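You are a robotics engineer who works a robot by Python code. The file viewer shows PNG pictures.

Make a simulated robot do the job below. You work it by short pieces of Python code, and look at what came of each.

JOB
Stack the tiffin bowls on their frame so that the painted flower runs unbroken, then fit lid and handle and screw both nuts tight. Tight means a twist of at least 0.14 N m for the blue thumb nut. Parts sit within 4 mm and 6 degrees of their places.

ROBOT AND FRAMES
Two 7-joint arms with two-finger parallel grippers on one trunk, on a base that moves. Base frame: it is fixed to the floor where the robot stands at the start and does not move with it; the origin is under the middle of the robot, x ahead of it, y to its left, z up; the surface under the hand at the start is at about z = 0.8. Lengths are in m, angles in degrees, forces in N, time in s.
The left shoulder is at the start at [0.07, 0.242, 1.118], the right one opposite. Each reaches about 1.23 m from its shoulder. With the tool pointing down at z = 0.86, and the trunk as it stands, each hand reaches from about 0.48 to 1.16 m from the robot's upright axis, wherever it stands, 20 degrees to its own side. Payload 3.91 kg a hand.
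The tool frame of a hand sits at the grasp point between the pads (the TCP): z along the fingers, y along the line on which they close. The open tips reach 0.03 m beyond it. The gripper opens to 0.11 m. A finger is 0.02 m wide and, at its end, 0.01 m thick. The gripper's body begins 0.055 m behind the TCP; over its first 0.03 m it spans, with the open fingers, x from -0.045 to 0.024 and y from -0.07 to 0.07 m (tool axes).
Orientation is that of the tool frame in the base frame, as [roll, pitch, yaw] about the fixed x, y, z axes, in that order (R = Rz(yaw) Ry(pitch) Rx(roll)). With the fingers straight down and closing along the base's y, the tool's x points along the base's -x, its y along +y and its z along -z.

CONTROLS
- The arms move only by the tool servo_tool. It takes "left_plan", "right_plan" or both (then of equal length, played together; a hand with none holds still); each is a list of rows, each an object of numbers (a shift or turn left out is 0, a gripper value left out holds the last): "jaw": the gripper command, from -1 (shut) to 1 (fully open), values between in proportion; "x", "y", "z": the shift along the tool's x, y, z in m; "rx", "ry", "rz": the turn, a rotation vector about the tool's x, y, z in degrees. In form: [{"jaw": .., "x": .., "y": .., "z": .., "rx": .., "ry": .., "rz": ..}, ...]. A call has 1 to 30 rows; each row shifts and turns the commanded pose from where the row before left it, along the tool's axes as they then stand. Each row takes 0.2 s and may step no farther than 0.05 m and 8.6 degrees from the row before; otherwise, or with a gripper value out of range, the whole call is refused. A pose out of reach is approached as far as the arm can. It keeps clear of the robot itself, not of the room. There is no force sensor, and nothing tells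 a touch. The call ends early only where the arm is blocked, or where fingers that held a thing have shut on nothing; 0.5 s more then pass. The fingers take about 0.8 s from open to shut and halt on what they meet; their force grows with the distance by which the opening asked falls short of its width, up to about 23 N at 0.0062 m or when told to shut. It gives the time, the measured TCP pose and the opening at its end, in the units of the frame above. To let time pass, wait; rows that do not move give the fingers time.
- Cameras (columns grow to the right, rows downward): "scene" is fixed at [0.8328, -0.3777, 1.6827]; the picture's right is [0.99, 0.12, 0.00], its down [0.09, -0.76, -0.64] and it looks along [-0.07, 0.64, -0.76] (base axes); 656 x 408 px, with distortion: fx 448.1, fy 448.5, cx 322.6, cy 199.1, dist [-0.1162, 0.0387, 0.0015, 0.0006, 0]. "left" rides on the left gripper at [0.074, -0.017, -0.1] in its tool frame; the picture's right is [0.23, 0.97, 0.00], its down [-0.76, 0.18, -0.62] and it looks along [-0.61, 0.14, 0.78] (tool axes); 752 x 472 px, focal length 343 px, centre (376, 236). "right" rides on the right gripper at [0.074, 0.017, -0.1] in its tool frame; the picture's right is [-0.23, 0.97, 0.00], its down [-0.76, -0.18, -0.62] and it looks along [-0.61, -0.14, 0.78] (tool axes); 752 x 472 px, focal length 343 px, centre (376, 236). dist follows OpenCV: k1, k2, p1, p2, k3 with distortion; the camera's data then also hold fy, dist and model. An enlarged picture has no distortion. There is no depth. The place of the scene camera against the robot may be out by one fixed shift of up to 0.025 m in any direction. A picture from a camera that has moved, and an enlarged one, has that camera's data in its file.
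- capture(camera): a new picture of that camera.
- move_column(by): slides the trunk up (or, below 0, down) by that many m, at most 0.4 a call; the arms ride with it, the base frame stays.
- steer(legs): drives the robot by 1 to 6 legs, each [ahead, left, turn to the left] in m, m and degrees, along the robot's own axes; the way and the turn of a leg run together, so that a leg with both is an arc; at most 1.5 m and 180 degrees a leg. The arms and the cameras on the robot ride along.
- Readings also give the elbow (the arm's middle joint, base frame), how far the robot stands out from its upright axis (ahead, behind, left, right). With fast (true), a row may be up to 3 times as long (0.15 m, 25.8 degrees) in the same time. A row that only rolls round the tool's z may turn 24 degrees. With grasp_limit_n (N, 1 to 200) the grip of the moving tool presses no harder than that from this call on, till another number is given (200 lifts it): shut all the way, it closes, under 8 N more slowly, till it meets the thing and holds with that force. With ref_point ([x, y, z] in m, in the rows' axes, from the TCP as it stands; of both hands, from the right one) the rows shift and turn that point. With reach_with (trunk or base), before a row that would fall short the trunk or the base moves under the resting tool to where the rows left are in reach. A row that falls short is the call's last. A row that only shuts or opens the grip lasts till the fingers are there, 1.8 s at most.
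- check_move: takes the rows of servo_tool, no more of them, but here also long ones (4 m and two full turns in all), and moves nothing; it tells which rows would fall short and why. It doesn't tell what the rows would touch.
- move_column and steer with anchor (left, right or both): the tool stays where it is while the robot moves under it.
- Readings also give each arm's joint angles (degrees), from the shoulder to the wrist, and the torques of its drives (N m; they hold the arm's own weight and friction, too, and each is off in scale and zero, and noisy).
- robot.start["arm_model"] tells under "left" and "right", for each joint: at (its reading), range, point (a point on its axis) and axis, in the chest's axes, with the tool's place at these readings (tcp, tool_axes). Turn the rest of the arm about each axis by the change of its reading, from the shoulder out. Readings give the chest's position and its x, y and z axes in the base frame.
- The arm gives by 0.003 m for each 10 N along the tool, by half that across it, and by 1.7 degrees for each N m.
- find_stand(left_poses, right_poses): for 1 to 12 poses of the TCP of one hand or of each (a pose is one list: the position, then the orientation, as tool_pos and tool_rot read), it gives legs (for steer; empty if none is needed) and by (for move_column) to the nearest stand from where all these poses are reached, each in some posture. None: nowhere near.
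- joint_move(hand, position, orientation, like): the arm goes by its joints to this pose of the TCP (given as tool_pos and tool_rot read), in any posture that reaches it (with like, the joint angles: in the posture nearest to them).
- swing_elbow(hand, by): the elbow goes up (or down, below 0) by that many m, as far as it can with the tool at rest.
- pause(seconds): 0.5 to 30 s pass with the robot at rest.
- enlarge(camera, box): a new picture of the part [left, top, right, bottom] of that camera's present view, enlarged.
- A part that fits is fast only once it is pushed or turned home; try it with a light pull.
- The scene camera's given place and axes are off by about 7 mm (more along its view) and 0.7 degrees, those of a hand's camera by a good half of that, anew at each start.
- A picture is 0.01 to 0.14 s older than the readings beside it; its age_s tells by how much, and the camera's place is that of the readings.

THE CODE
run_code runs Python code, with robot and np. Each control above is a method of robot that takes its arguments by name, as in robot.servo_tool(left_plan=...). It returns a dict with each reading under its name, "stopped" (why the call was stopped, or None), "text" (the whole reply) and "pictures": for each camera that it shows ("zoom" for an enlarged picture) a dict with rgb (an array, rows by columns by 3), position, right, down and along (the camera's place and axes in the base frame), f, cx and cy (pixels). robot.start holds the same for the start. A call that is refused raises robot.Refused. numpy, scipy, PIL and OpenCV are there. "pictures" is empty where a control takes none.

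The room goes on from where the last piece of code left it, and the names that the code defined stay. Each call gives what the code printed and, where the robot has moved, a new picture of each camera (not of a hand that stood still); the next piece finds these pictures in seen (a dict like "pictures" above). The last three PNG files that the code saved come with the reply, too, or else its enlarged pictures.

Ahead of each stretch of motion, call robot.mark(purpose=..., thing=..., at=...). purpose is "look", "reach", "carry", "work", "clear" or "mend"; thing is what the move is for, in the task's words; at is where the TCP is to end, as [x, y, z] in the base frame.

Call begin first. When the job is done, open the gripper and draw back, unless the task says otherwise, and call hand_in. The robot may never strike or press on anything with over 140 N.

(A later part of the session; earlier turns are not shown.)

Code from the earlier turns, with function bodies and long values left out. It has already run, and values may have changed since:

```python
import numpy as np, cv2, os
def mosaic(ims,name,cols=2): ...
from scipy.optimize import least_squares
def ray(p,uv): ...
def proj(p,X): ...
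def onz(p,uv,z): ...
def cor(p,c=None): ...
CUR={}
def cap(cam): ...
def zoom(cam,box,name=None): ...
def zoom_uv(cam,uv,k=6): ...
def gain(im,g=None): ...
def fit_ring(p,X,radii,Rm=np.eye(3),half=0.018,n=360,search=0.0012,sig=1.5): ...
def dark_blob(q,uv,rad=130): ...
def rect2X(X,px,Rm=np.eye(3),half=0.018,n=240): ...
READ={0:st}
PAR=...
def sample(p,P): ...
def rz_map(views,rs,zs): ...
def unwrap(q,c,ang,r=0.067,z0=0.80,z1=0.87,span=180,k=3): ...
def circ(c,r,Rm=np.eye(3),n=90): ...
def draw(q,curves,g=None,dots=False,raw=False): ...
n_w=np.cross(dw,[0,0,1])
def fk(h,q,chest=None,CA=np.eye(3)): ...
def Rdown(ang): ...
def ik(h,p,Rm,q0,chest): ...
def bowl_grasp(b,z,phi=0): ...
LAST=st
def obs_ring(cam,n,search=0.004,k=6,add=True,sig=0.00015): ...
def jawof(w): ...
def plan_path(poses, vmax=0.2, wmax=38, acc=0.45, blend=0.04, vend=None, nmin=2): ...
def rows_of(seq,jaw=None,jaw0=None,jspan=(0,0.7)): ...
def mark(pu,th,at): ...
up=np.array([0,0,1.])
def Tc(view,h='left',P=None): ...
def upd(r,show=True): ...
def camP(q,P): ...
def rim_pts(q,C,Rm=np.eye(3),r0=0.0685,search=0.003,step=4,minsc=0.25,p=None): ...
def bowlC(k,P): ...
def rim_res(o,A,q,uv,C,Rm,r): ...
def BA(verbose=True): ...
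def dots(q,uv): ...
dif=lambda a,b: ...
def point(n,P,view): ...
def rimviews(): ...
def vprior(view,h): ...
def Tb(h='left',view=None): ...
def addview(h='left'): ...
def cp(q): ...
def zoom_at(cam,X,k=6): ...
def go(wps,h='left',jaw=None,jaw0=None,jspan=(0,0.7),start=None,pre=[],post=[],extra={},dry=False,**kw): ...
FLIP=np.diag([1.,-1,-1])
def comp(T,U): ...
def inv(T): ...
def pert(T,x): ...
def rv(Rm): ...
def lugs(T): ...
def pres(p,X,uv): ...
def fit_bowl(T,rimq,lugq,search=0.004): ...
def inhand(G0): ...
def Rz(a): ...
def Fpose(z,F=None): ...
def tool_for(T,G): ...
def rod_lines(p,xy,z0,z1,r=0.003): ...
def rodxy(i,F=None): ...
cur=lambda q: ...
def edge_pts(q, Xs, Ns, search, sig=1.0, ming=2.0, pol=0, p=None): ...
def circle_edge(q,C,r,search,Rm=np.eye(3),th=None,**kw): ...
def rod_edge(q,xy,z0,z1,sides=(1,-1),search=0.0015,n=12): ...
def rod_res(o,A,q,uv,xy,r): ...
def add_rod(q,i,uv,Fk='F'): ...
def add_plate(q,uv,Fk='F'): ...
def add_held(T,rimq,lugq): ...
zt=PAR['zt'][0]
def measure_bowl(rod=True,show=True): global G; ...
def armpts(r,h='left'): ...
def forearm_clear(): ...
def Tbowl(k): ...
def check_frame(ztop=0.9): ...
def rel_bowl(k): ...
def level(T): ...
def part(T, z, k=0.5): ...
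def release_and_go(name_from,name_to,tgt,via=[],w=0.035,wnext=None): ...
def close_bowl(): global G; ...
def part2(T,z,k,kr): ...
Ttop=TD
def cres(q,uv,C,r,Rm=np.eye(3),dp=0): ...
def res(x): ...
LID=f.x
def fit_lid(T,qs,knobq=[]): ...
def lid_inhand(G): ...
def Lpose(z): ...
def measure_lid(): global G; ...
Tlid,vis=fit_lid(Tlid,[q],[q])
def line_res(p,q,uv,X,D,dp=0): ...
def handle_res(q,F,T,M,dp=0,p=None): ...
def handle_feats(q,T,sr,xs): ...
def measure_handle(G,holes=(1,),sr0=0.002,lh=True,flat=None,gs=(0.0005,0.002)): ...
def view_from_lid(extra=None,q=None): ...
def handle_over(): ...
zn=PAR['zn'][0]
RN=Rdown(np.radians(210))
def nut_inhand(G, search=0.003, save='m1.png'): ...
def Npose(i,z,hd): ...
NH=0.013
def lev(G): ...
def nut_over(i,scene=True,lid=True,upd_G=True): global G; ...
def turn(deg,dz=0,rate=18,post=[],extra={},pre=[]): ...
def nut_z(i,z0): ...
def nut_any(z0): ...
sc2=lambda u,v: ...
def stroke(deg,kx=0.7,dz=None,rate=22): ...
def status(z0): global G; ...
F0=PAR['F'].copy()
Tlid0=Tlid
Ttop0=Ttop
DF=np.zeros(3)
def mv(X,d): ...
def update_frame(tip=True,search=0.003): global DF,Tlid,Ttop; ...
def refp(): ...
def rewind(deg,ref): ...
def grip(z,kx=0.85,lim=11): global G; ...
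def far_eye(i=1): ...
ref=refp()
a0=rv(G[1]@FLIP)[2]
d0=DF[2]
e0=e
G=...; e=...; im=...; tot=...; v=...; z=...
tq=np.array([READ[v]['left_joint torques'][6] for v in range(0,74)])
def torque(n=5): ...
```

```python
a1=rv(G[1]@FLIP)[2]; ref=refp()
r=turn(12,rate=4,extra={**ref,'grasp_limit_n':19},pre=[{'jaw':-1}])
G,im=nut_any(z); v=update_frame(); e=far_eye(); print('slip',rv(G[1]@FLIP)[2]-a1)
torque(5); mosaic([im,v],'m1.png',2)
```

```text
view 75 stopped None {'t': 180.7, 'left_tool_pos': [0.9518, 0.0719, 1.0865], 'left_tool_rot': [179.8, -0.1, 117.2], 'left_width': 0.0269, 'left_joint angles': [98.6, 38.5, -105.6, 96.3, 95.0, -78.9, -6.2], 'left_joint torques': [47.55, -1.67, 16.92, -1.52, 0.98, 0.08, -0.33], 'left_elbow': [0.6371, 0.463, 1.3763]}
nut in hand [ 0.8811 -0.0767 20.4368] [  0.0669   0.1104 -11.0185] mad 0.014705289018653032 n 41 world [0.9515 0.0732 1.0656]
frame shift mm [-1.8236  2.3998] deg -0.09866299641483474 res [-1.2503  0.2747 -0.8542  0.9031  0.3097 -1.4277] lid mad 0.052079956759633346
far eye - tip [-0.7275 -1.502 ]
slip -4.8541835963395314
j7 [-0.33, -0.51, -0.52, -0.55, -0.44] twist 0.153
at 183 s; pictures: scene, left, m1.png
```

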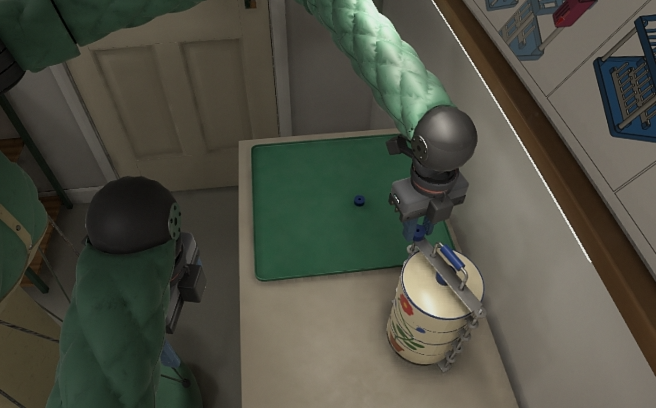

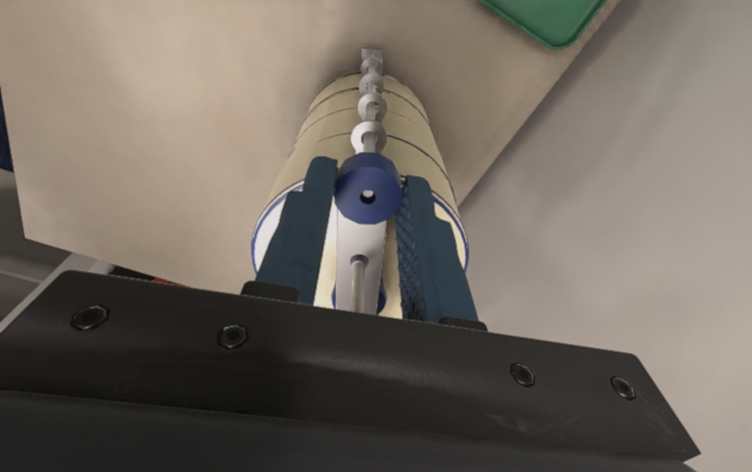

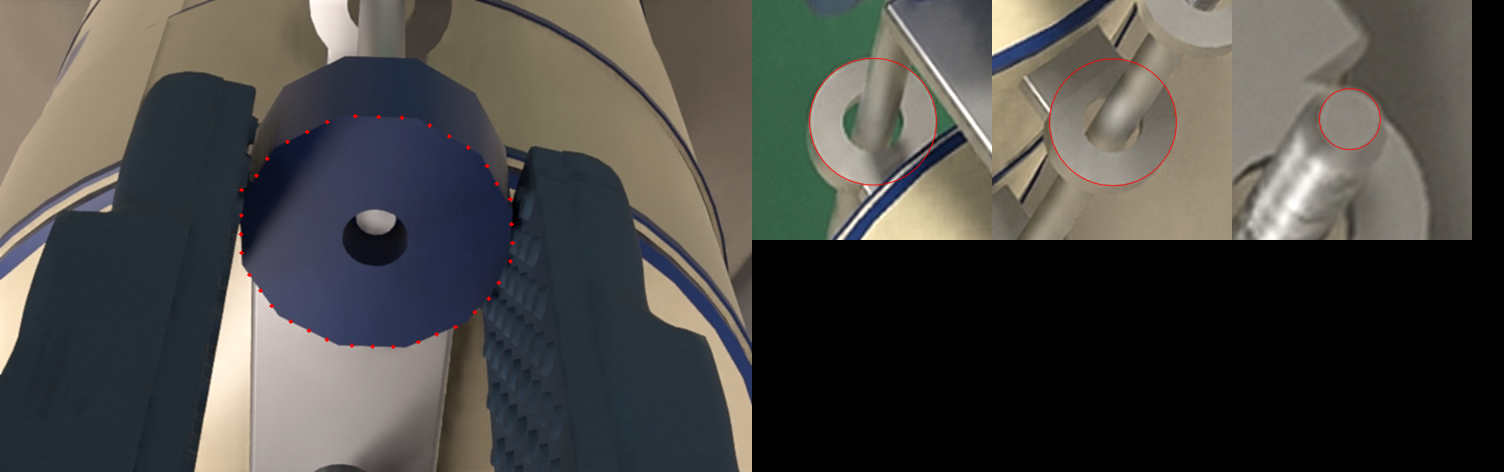

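```python
a1=rv(G[1]@FLIP)[2]; ref=refp()
r=turn(22,rate=6,extra={**ref,'grasp_limit_n':200},pre=[{'jaw':-1}])
G,im=nut_any(z); v=update_frame(); e=far_eye(); print('slip',(rv(G[1]@FLIP)[2]-a1-3)%30-27)
torque(5); mosaic([im,v],'m1.png',2)
```

```text
view 76 stopped None {'t': 184.4, 'left_tool_pos': [0.9516, 0.072, 1.0862], 'left_tool_rot': [179.9, -0.2, 95.7], 'left_width': 0.0264, 'left_joint angles': [98.5, 38.6, -105.3, 96.3, 94.9, -79.2, -27.8], 'left_joint torques': [48.16, -0.63, 17.27, -2.6, 0.38, -0.2, -0.63], 'left_elbow': [0.6354, 0.4611, 1.3723]}
nut in hand [ 0.8633 -0.0936 20.2003] [ 0.2286 -0.0426 -2.3637] mad 0.015568427793750601 n 41 world [0.952  0.073  1.0658]
frame shift mm [-1.8337  2.4682] deg -0.029046033733738718 res [-1.347   0.3575 -0.6304  0.618   0.2499 -2.1623] lid mad 0.053059357300891404
far eye - tip [-0.7265 -1.5541]
slip -21.345232182628408
j7 [-0.63, -0.71, -0.56, -0.61, -0.51] twist 0.287
at 186 s; pictures: scene, left, m1.png
```

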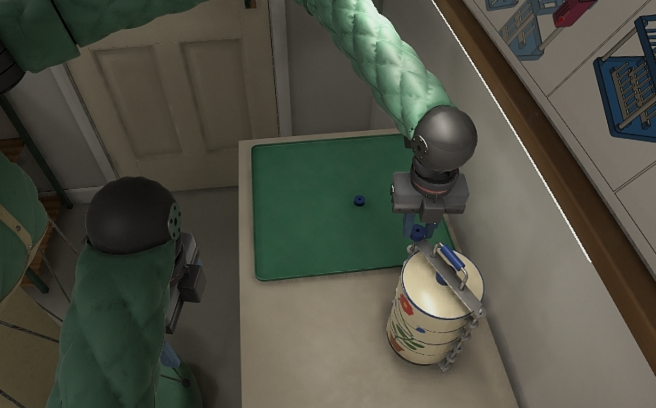

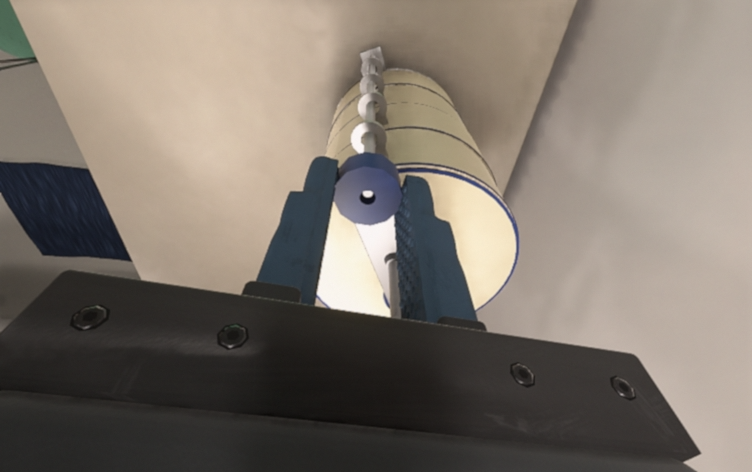

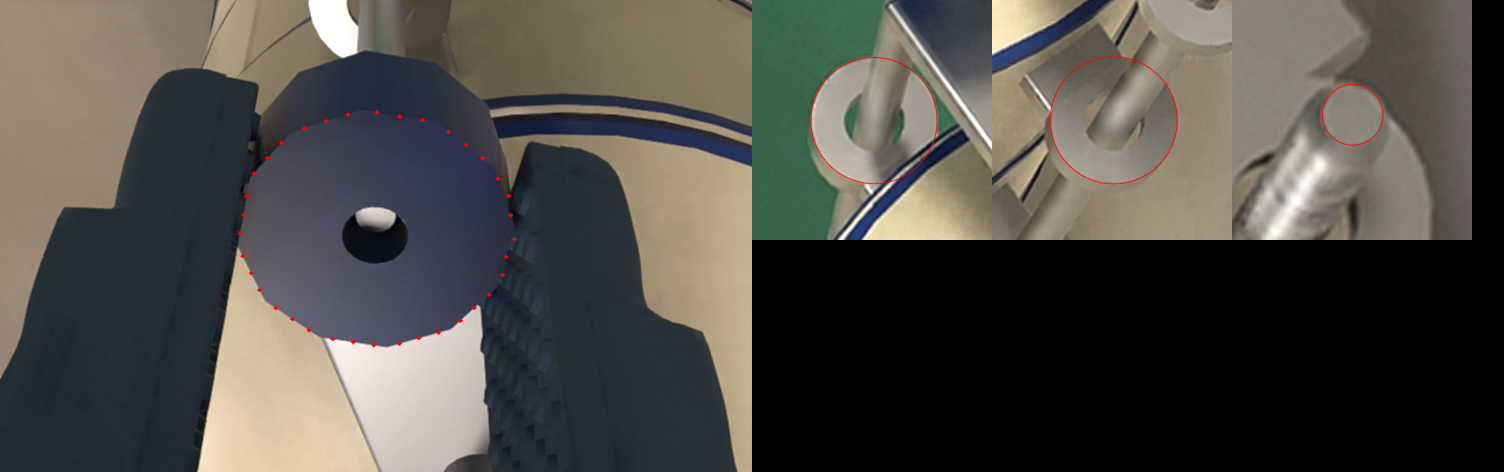

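```python
zN1=z
p,Rm=Tb()
mark('clear','blue thumb nut',p+0.04*up)
upd(robot.servo_tool(left_plan=[{'jaw':jawof(0.042)}]))
pN=np.r_[PAR['N2'],zn+0.0208]
mark('reach','second blue thumb nut',pN)
r=go([(p+0.04*up,Rm),(np.array([0.90,0.19,1.12]),Rdown(np.radians(135))),(pN+0.10*up,RN),(pN+0.035*up,RN)],blend=[0.015,0.05,0.03],vmax=0.2)
addview(); v=[obs_ring('left','N2',add=False)]
v.append(update_frame()); far_eye(); zN1,qs=nut_z(0,1.065); v.append(gain(qs['rgb'])); mosaic(v,'m1.png',2)
```

```text
view 77 stopped None {'t': 187.6, 'left_tool_pos': [0.9514, 0.0716, 1.086], 'left_tool_rot': [-180.0, -0.1, 95.1], 'left_width': 0.0422, 'left_joint angles': [98.4, 38.6, -105.2, 96.3, 94.9, -79.2, -28.4], 'left_joint torques': [48.96, 0.38, 17.2, -3.85, 0.35, -0.11, -0.36], 'left_elbow': [0.6349, 0.4606, 1.3766]}
view 78 stopped None {'t': 192.7, 'left_tool_pos': [0.8557, 0.345, 0.8733], 'left_tool_rot': [180.0, -0.1, -150.4], 'left_width': 0.0422, 'left_joint angles': [89.2, 60.9, -116.2, 100.5, 83.9, -63.4, 70.9], 'left_joint torques': [37.12, 3.19, 15.65, -1.1, 0.59, -0.15, -0.32], 'left_elbow': [0.4867, 0.6063, 1.2963]}
est [0.8562 0.3455 0.8736] err mm [1.6359 1.6766 1.4512] deg [ 0.0304  0.0851 -0.3519]
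N2 left [0.2846 0.4851] 1.002
frame shift mm [-1.8224  2.4753] deg -0.07990174503617077 res [-1.4819  0.5264 -0.8241  0.9178  0.2917 -2.1117] lid mad 0.057127930019704176
far eye - tip [-0.7455 -1.5112]
nut top z 1.0658 side [ 0.0429 -0.0109] scale 0.999
at 193 s; pictures: scene, left, m1.png
```

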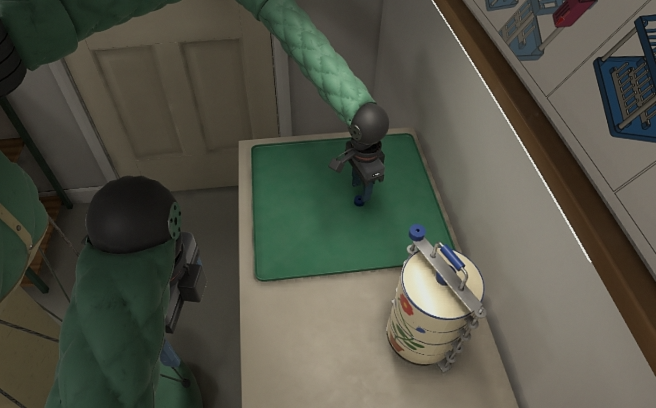

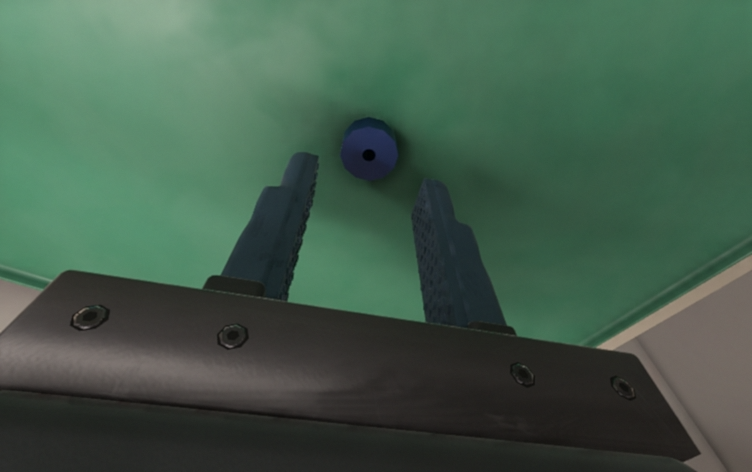

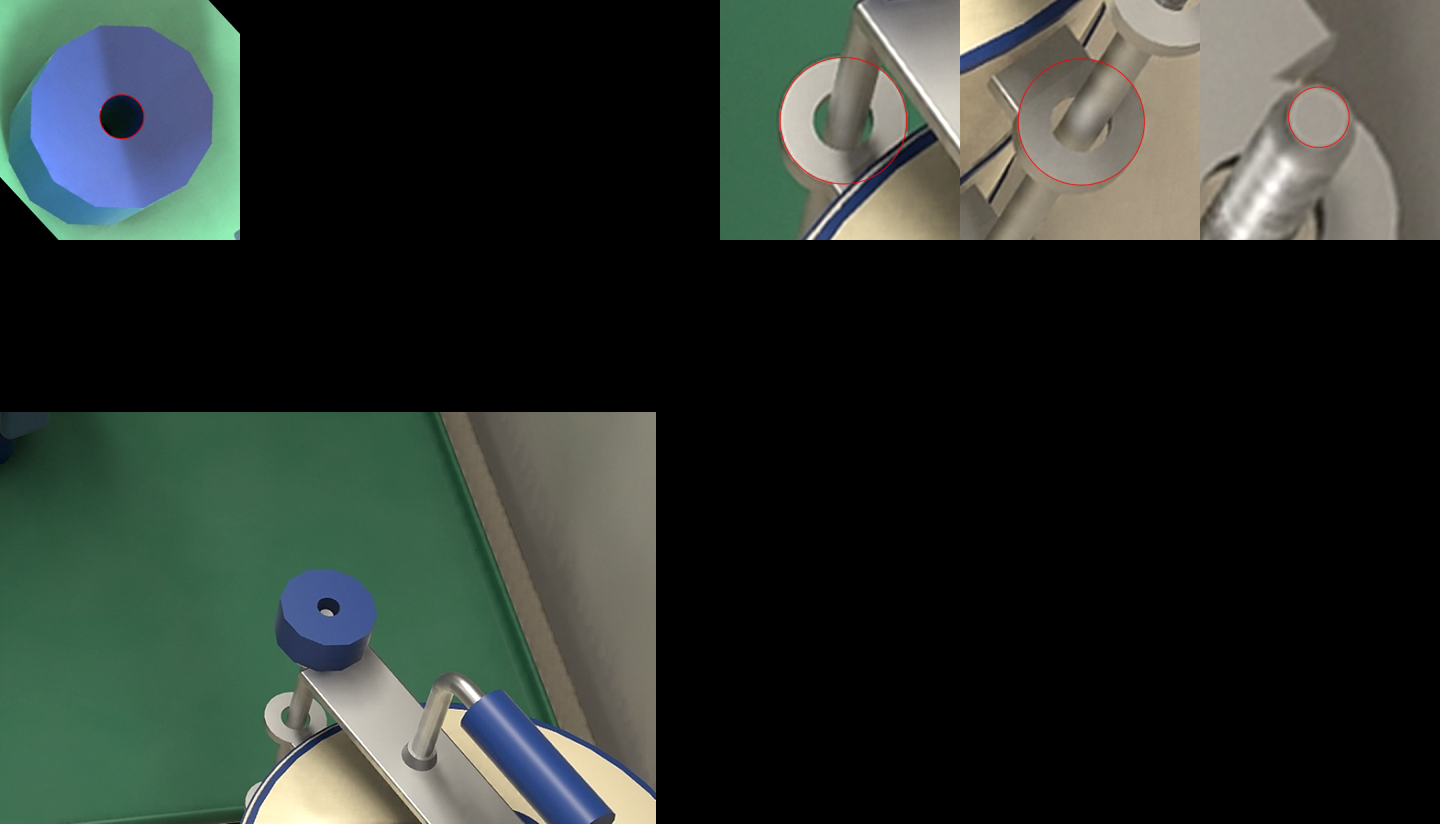

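```python
r=go([(pN+[0.0003,0.0005,0],RN)],vmax=0.06,acc=0.2,vend=0.08)
G,_=nut_inhand(comp(inv(Tb()),(np.r_[PAR['N2'],zn],Rz(np.radians(210)))))
```

```text
view 79 stopped None {'t': 194.2, 'left_tool_pos': [0.8531, 0.3441, 0.8354], 'left_tool_rot': [-179.8, 0.4, -149.9], 'left_width': 0.0422, 'left_joint angles': [86.6, 59.6, -117.2, 98.7, 82.3, -59.9, 72.0], 'left_joint torques': [37.78, 4.25, 15.14, -0.32, 0.35, -0.11, -0.39], 'left_elbow': [0.4939, 0.6032, 1.2845]}
est [0.8533 0.3444 0.8361] err mm [-1.532   0.0269 -1.0428] deg [ 0.0658 -0.3957  0.1094]
nut in hand [ 0.1525 -0.3868 18.0705] [-0.1739  0.4158  1.7183] mad 0.010807424496092621 n 41 world [0.8535 0.344  0.818 ]
at 194 s; pictures: scene, left, m1.png
```

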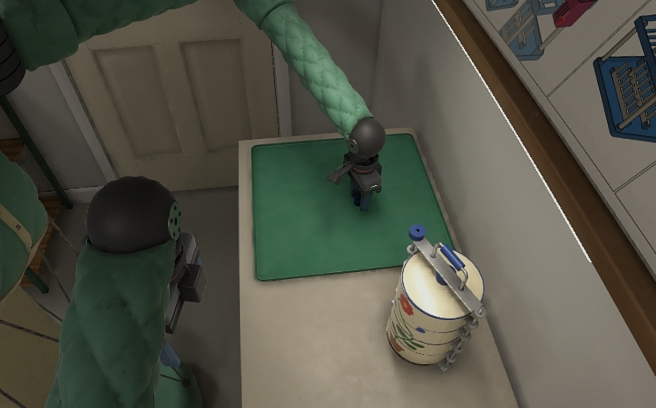

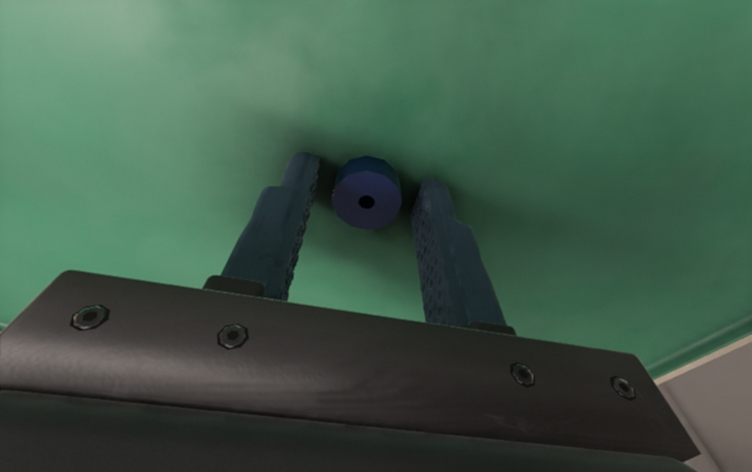

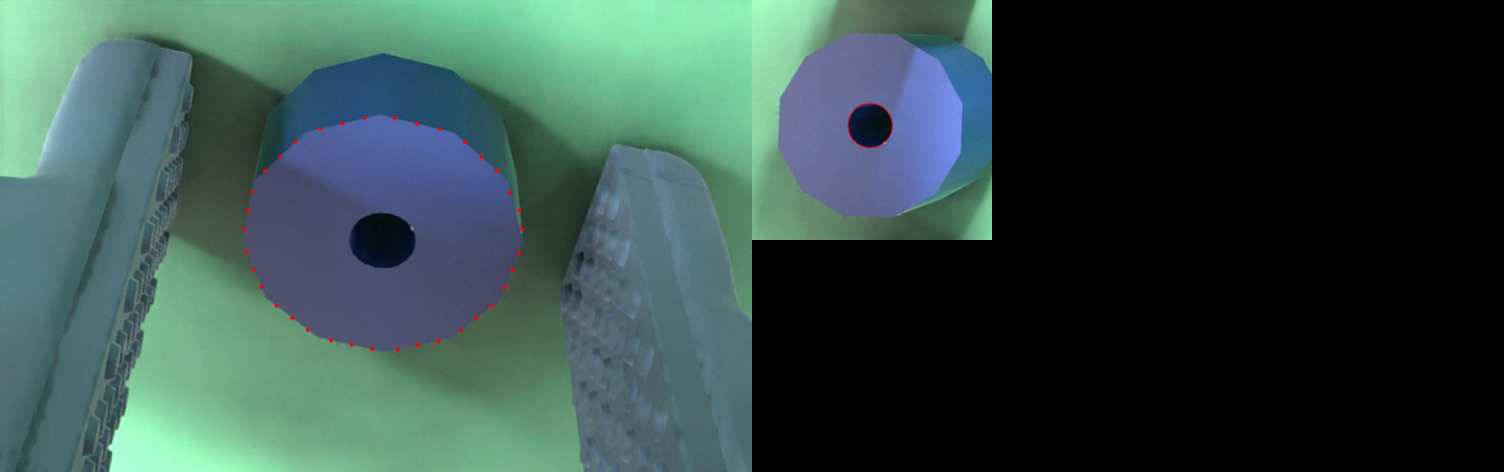

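```python
ROD=1
X=np.r_[rodxy(1),zt]; q=zoom_at('scene',X); Xt,scl,_=fit_ring(cp(q),X,[0.002],half=0.008,search=0.001); print('tip',(Xt-X)*1000,scl)
r=upd(robot.servo_tool(left_plan=[{'z':-0.0014,'jaw':jawof(0.035)},{},{'jaw':-1}]))
assert 0.023<LAST['left_width']<0.030
G,_=nut_inhand((np.array([0,0,G[0][2]+0.0014]),FLIP))
T=comp(Tb(),lev(G))
mark('carry','second blue thumb nut',tool_for(Npose(1,zt+NH-0.005,260),lev(G))[0])
wps=[tool_for((T[0]+0.07*up,Rz(np.radians(212))),lev(G)),tool_for((np.array([0.915,0.175,1.145]),Rz(np.radians(240))),lev(G)),tool_for(Npose(1,1.145,259),lev(G)),tool_for(Npose(1,zt+NH+0.012,260),lev(G))]
go(wps,blend=[0.035,0.05,0.018],vmax=0.2,acc=0.35,vend=0.12,dry=True)
r=go(wps,blend=[0.035,0.05,0.018],vmax=0.2,acc=0.35,vend=0.12)
T=nut_over(1)
```

```text
tip [-0.0221  0.2143  0.    ] 1.0126577525510934
view 80 stopped None {'t': 195.1, 'left_tool_pos': [0.8542, 0.3441, 0.8368], 'left_tool_rot': [-179.7, 0.3, -149.9], 'left_width': 0.0266, 'left_joint angles': [86.6, 59.6, -117.1, 98.7, 82.5, -60.0, 71.9], 'left_joint torques': [37.33, 3.41, 14.53, -1.46, 0.46, -0.2, -0.34], 'left_elbow': [0.4945, 0.6013, 1.2828]}
nut in hand [ 0.1669 -0.1687 19.361 ] [-0.2757  0.3316  1.8433] mad 0.018279378523115147 n 41 world [0.8545 0.3438 0.817 ]
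23 rows
every row is in reach
view 81 stopped None {'t': 200.8, 'left_tool_pos': [1.0481, -0.0616, 1.1066], 'left_tool_rot': [180.0, -0.1, -100.0], 'left_width': 0.0266, 'left_joint angles': [98.7, 20.8, -105.7, 75.6, 100.7, -79.5, 132.9], 'left_joint torques': [54.25, 2.24, 15.33, -4.35, 0.35, 0.02, -0.3], 'left_elbow': [0.7068, 0.3109, 1.3867]}
est [ 1.0479 -0.0615  1.1063] err mm [-0.7874 -0.3895  0.5707] deg [-0.1027  0.0958 -0.0336]
nut in hand [ 0.0238 -0.1511 19.5688] [-0.2116  0.4217  1.8365] mad 0.015560387928163473 n 41 world [ 1.048  -0.0616  1.0868]
scene hole scale 1.0050134718867587
n 51 corr [ 0.3771 -0.2174  0.0377  0.0147  0.0844  0.0177] lid mad 0.047714685835642534 extra [-0.1801 -0.1406]
nut bottom - rod tip mm [-0.5253 -0.6056 12.4012] tilt [0.0068 0.0083 0.9999] tcp [ 1.0483 -0.0617  1.1064]
at 201 s; pictures: scene, left, m1.png
```

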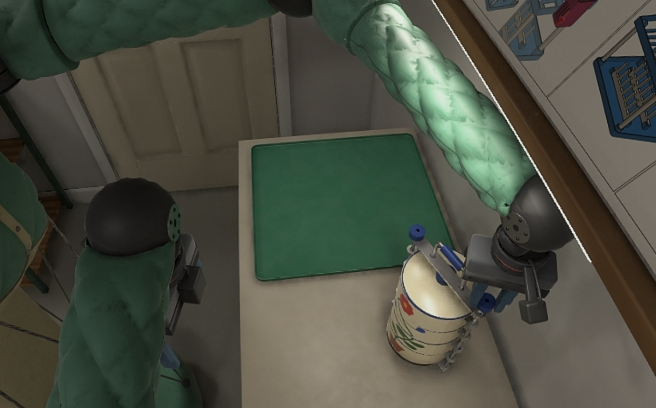

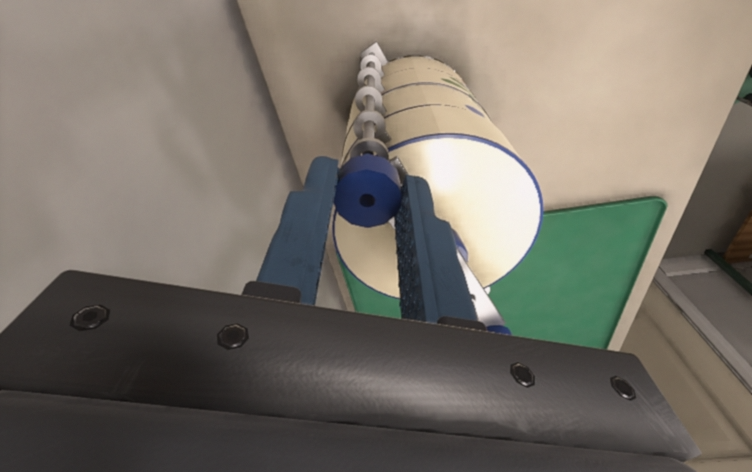

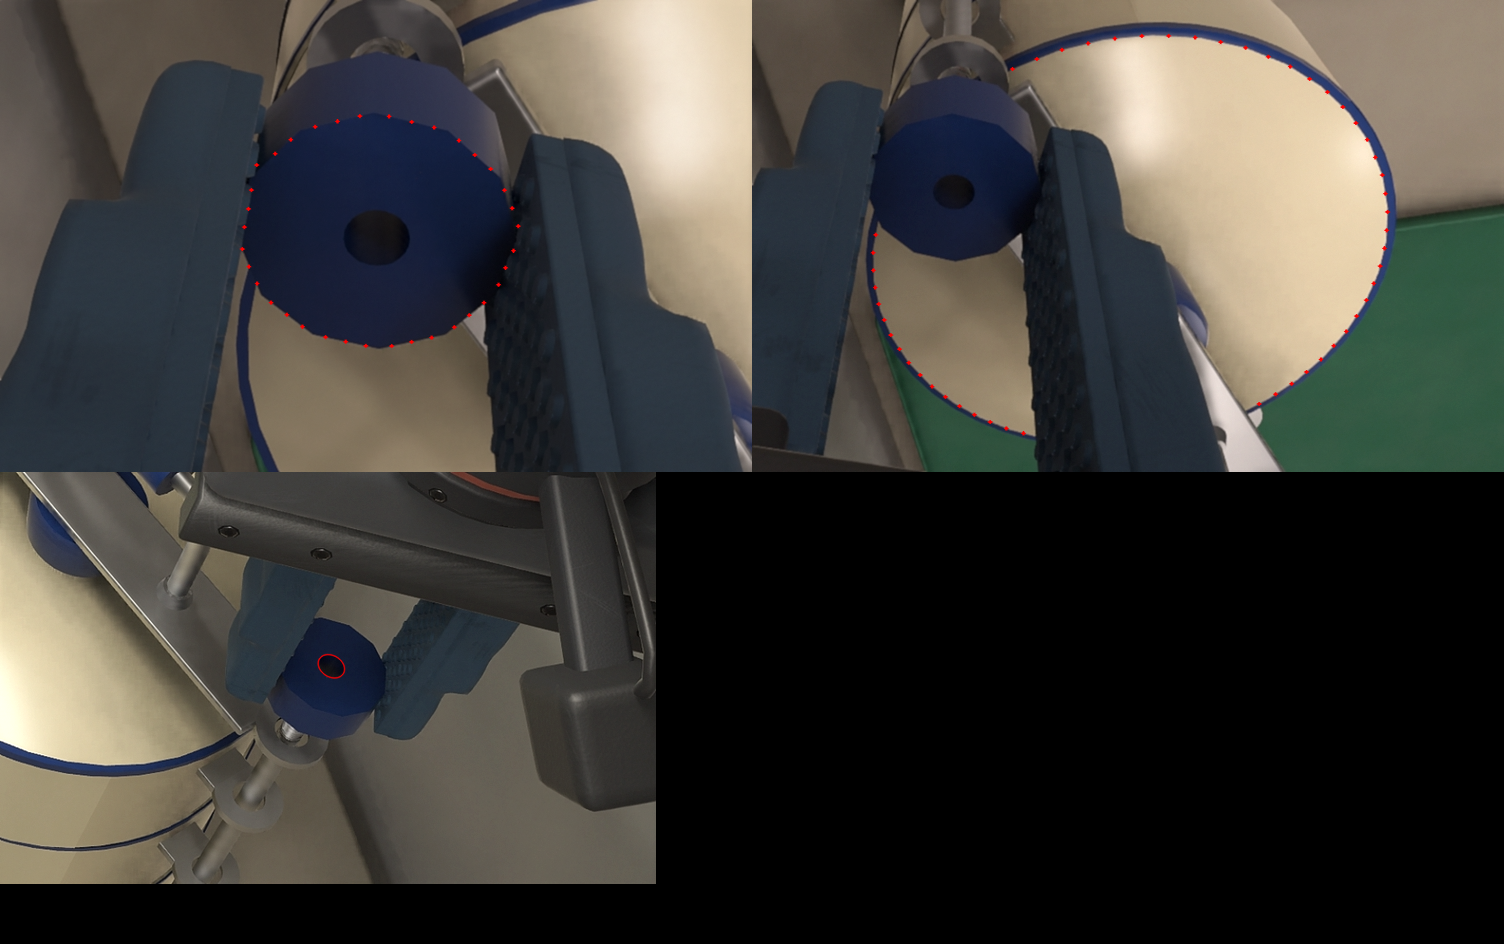

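```python
a=robot.start['pictures']['scene']['rgb']; b=cap('scene')['rgb']
q1=zoom('scene',[420,0,656,150]); q2=zoom('scene',[470,150,656,290])
mosaic([gain(q1['rgb']),gain(q2['rgb']),np.clip(np.abs(a.astype(int)-b)*4,0,255).astype(np.uint8),gain(zoom('scene',[540,220,656,408])['rgb'],2)],'m1.png')
c=cor(CUR['scene'])
for uv in [(560,212)]:
    o,d=ray(c,uv)
    for zz in (1.35,1.4,1.45,1.5,1.55): X=o+d*(zz-o[2])/d[2]; print(zz,X,n_w@X)
```

```text
1.35 [ 1.0388 -0.1045  1.35  ] 0.9870722062607682
1.4 [ 1.0078 -0.1481  1.4   ] 0.9469362001882037
1.45 [ 0.9768 -0.1916  1.45  ] 0.9068001941156387
1.5 [ 0.9458 -0.2351  1.5   ] 0.866664188043074
1.55 [ 0.9149 -0.2787  1.55  ] 0.8265281819705091
at 201 s; pictures: m1.png
```

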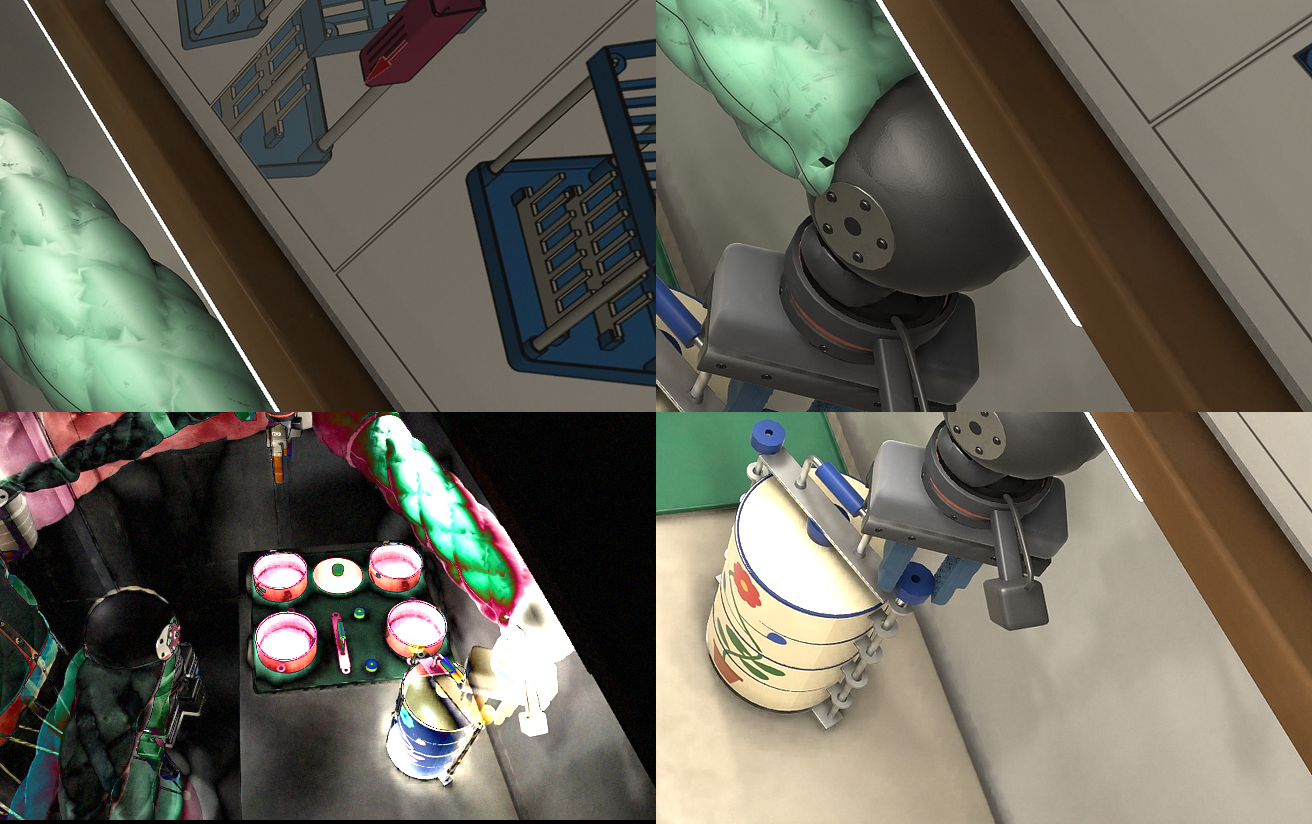

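```python
lp0=dict(robot.start['pictures']['left']); lp0.update(cam='left',view=0)
Xc=onz(cp(lp0),(548,137),0.0); print(Xc,n_w@Xc)
print(proj(c,np.array([np.r_[Xc[:2],zz] for zz in (0.3,0.6,1.0)])))
print('rod2',n_w@np.r_[rodxy(1),0])
p,Rm=Tb(); q=zoom_at('scene',p+Rm@[0.06,0,-0.11],3.5)
q3=zoom('scene',[330,0,470,140])
mosaic([draw(q,[circ(p+Rm@[0,0,-0.115],0.105),circ(p+Rm@[0,0,-0.115],0.122)],2),gain(q3['rgb'],2.5),gain(zoom('left',[150,0,400,300])['rgb'])],'m1.png')
cl=cp(CUR['left']); print([n_w@onz(cl,uv,0.80) for uv in [(237,0),(300,185)]])
```

```text
[0.9202 1.2536 0.    ] 1.1832905443268795
[[375.8814 124.6409]
 [382.513   70.5291]
 [393.6404 -22.6248]]
rod2 1.0067781475610842
[np.float64(1.1272087182307722), np.float64(1.1309409944564204)]
at 201 s; pictures: m1.png
```

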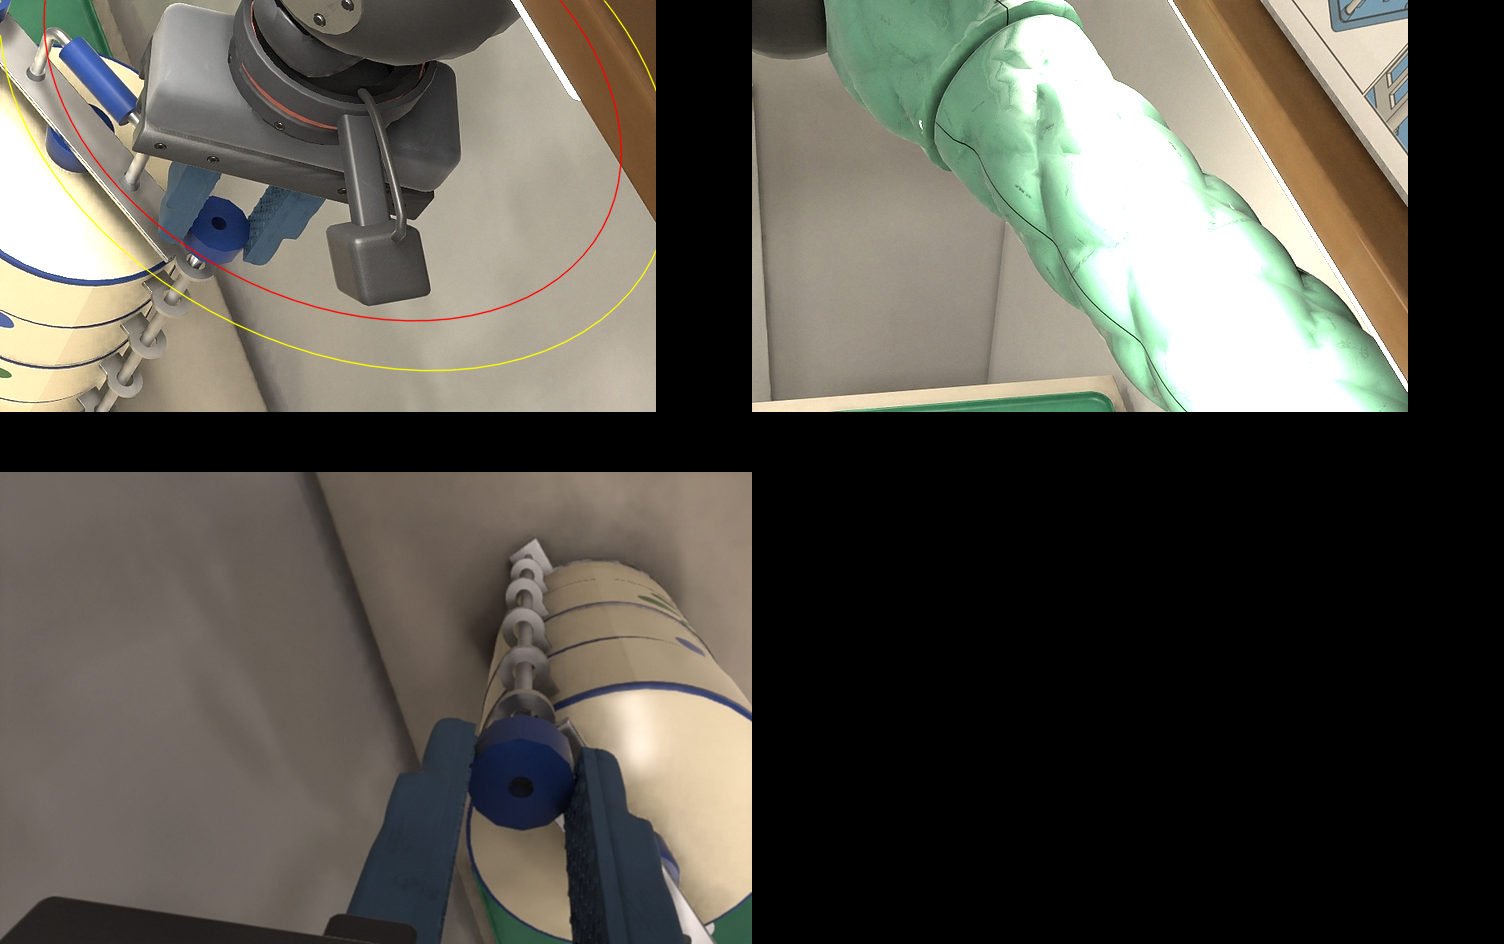

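```python
p,Rm=Tb()
r=go([(p+np.array([0.0004,0.0008,-0.0102]),Rm)],vmax=0.025,acc=0.08,vend=0.05)
T=nut_over(1)
```

```text
view 82 stopped None {'t': 202.1, 'left_tool_pos': [1.0484, -0.0612, 1.0944], 'left_tool_rot': [180.0, -0.1, -100.0], 'left_width': 0.0266, 'left_joint angles': [97.9, 20.9, -105.8, 75.6, 100.2, -79.0, 132.9], 'left_joint torques': [56.36, 1.29, 15.69, -5.58, 0.24, -0.04, -0.23], 'left_elbow': [0.7082, 0.3103, 1.3831]}
est [ 1.0486 -0.0603  1.0944] err mm [-0.0566  0.6212 -1.7958] deg [ 0.0318 -0.0212  0.0431]
nut in hand [ 0.0208 -0.1539 19.5737] [-0.2004  0.3657  1.9104] mad 0.018559264133386627 n 41 world [ 1.0487 -0.0604  1.0748]
scene hole scale 1.0043269343441696
n 52 corr [-0.2396 -0.5016  0.9822 -0.0716  0.0893  0.1204] lid mad 0.05492418179234294 extra [-0.0142  0.2207]
nut bottom - rod tip mm [-0.4042  0.3442  1.3827] tilt [0.0061 0.0069 1.    ] tcp [ 1.0484 -0.0608  1.0954]
at 202 s; pictures: scene, left, m1.png
```

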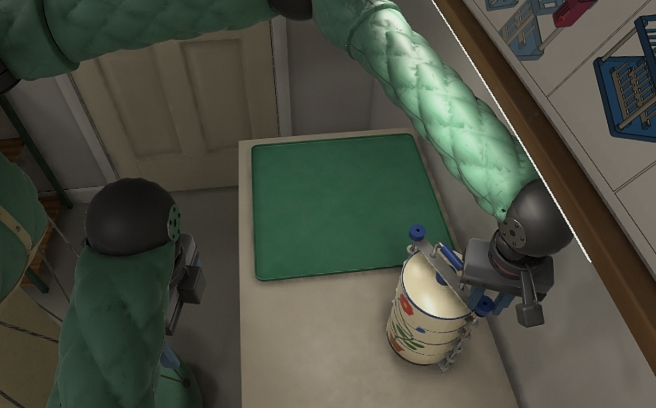

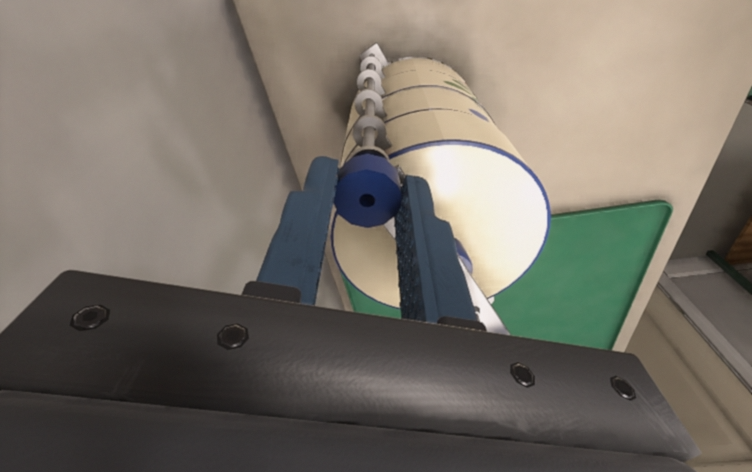

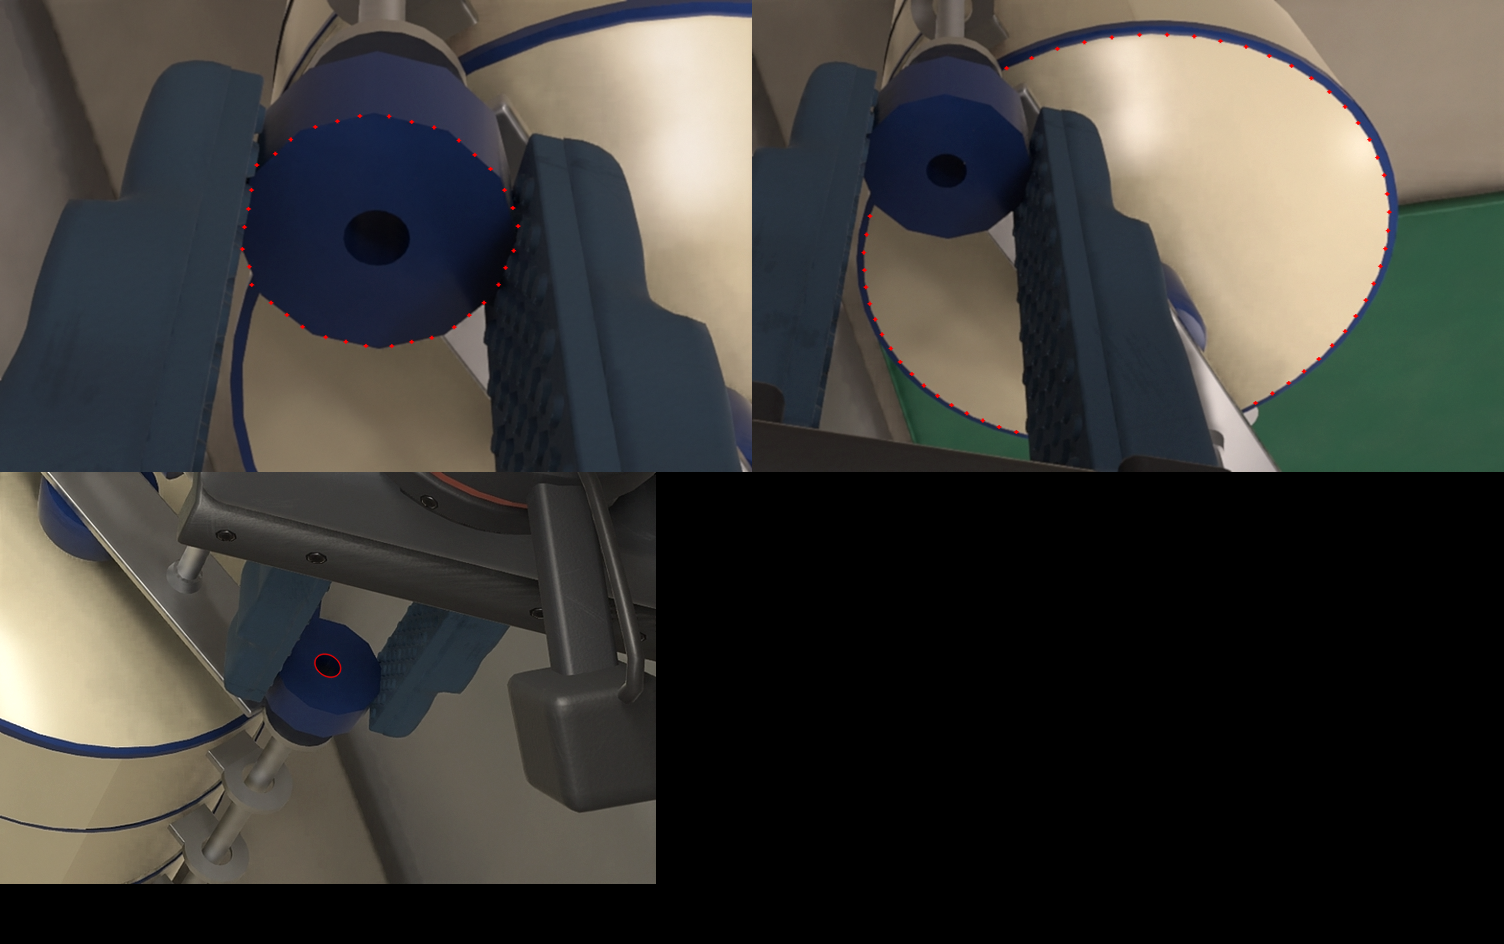

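```python
p,Rm=Tb()
r=go([(p+np.array([0.0002,0,-0.0083]),Rm)],vmax=0.01,acc=0.04,post=[{}])
T=nut_over(1); z,qs=nut_z(1,1.069)
```

```text
view 83 stopped None {'t': 203.5, 'left_tool_pos': [1.0477, -0.0619, 1.0894], 'left_tool_rot': [-179.8, -0.1, -100.1], 'left_width': 0.0266, 'left_joint angles': [97.5, 20.9, -105.8, 75.6, 99.7, -78.6, 133.0], 'left_joint torques': [52.21, 2.39, 13.59, -4.29, 0.75, -0.74, -0.4], 'left_elbow': [0.7081, 0.3092, 1.3755]}
est [ 1.0484 -0.0612  1.0892] err mm [-0.1515 -0.3898  2.1598] deg [ 0.0221 -0.1726 -0.0101]
nut in hand [ 0.0824 -0.1573 19.5738] [-0.0974  0.1172  1.7182] mad 0.01662154816965168 n 41 world [ 1.0486 -0.0613  1.0696]
scene hole scale 0.9972295151691715
n 53 corr [ 0.1798  0.0244 -0.2615  0.1224 -0.0018 -0.1807] lid mad 0.0429635222876229 extra [ 0.1109 -0.5507]
nut bottom - rod tip mm [-0.0515 -0.0151 -5.0192] tilt [0.0005 0.0025 1.    ] tcp [ 1.0486 -0.0612  1.089 ]
nut top z 1.06925 side [-0.0742  0.0481] scale 0.999
at 204 s; pictures: scene, left, m1.png
```

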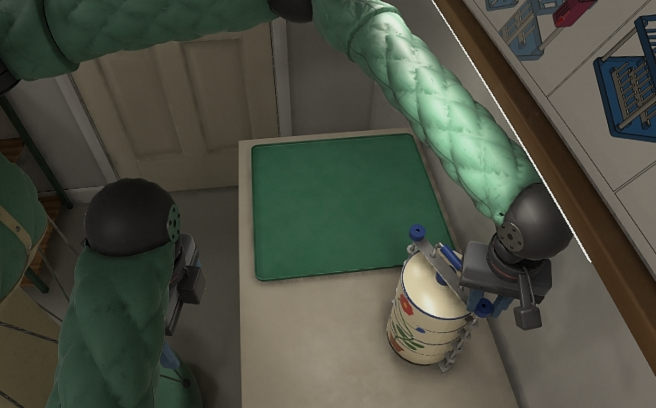

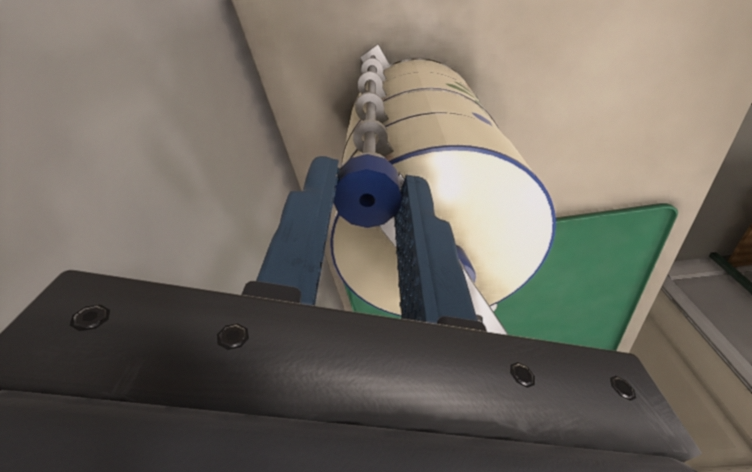

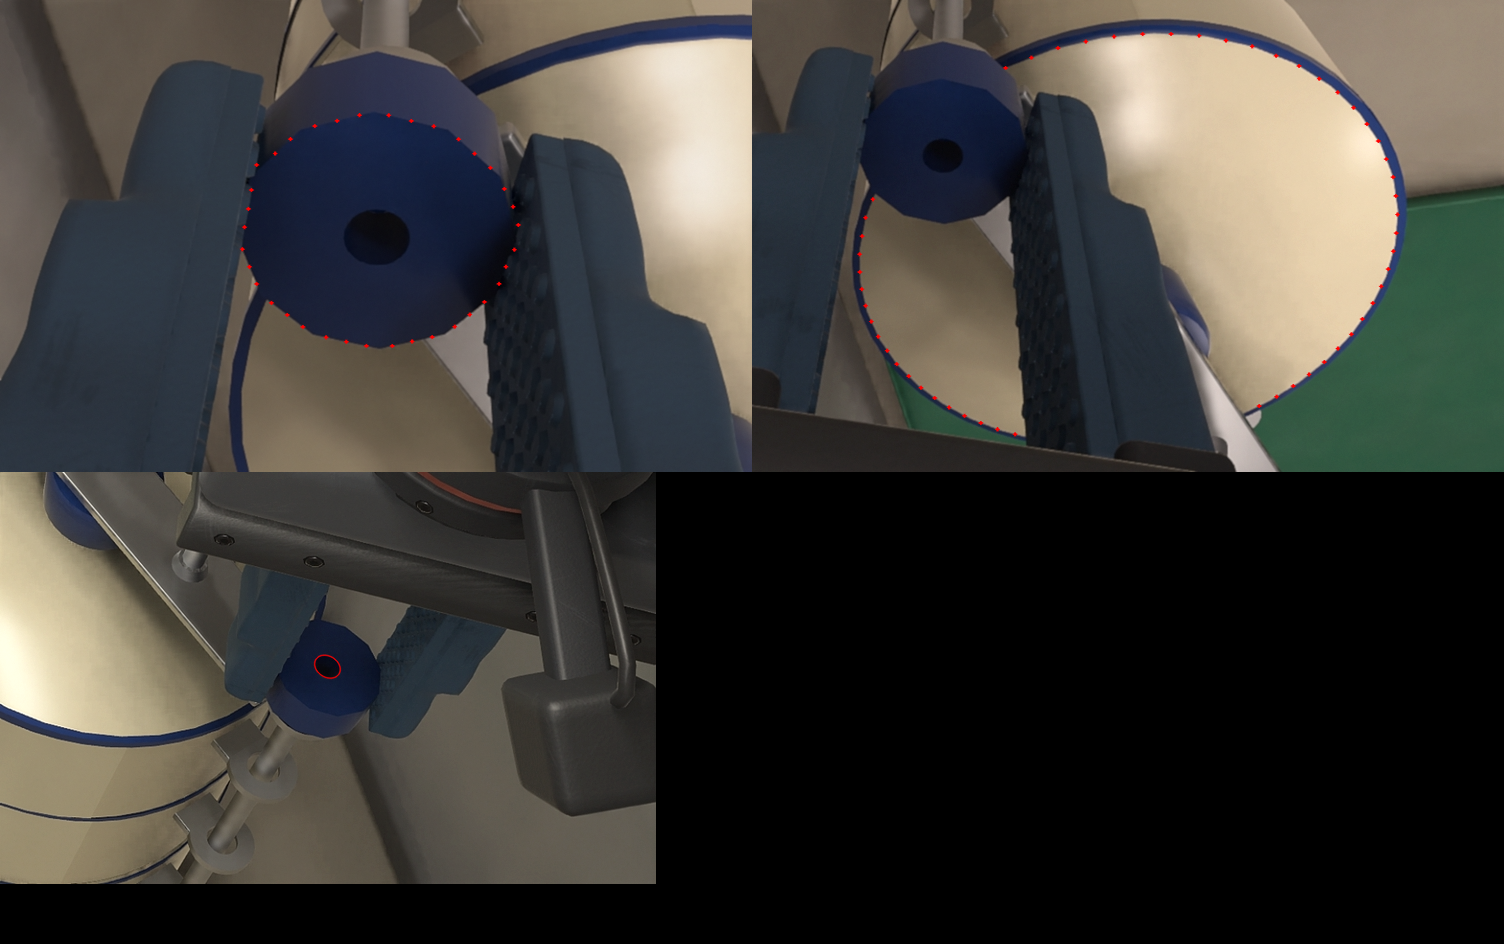

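```python
X=np.r_[rodxy(0),zN1]; q=zoom_at('scene',X); XN1,_,_=fit_ring(cp(q),X,[0.0033],search=0.002)
c0=np.r_[F0[:2],0]; XN10=c0+Rz(-DF[2])@(XN1-c0-np.r_[DF[:2],0])
def update_frame(search=0.003):
    global DF,Tlid,Ttop
    ob=[];vis=[]
    for X0,rad,half,s in [(lugs(Ttop0)[0],[0.0095],0.018,0.0003),(lugs(Ttop0)[1],[0.0095],0.018,0.0003),(XN10,[0.0033],0.018,0.0001)]:
        X=mv(X0,DF); q=zoom_at('scene',X); p=cp(q); Xn,scl,v=fit_ring(p,X,rad,half=half,search=search); ob.append((X0,Xn,s)); vis.append(v)
    q=zoom_at('scene',Tlid[0],4.5); uv=circle_edge(q,Tlid[0],LID[3],0.003,pol=-1,ming=10)
    fn=lambda d:np.concatenate([(mv(X0,d)-Xn)[:2]/s for X0,Xn,s in ob]+[cres(q,uv,mv(Tlid0[0],d),LID[3])/0.0006])
    f=least_squares(fn,DF,loss='soft_l1',x_scale=0.001); f=least_squares(fn,f.x,loss='cauchy',x_scale=0.001)
    DF=f.x; PAR['F']=F0+DF; Tlid=(mv(Tlid0[0],DF),Tlid0[1]); Ttop=(mv(Ttop0[0],DF),Rz(DF[2])@Ttop0[1])
    print('frame shift mm',DF[:2]*1000,'deg',np.degrees(DF[2]),'res',f.fun[:2*len(ob)],'lid mad',np.median(np.abs(f.fun[2*len(ob):]))*0.6)
    return np.hstack(vis)
update_frame()
mark('work','second blue thumb nut',np.r_[rodxy(1),1.0855])
ref=refp(); r=turn(207,rate=20,extra=ref); tot=207
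update_frame(); z=status(z-0.0005)
```

```text
frame shift mm [-1.9243  2.3306] deg -0.21408449551089173 res [-1.6865  0.7985  1.457   6.078   0.5481 -0.3105] lid mad 0.09294684844569219
view 84 stopped None {'t': 206.6, 'left_tool_pos': [1.0476, -0.0609, 1.0889], 'left_tool_rot': [180.0, -0.1, 52.9], 'left_width': 0.0265, 'left_joint angles': [93.6, 21.6, -98.9, 75.5, 94.6, -83.1, -73.6], 'left_joint torques': [51.58, 3.36, 13.6, -2.35, 0.73, -0.45, -0.36], 'left_elbow': [0.7093, 0.3171, 1.3392]}
frame shift mm [-1.9145  2.3622] deg -0.1639637804415267 res [-1.7455  0.5059 -0.6054  1.2638  0.4437 -1.1778] lid mad 0.051733054916347505
nut top z 1.06898 side [-0.0514  0.0333] scale 1.003
nut in hand [ 0.1834 -0.1313 19.4073] [0.0772 0.1897 1.2859] mad 0.018352590019771013 n 40 world [ 1.0482 -0.0609  1.069 ]
at 207 s; pictures: scene, left, m1.png
```

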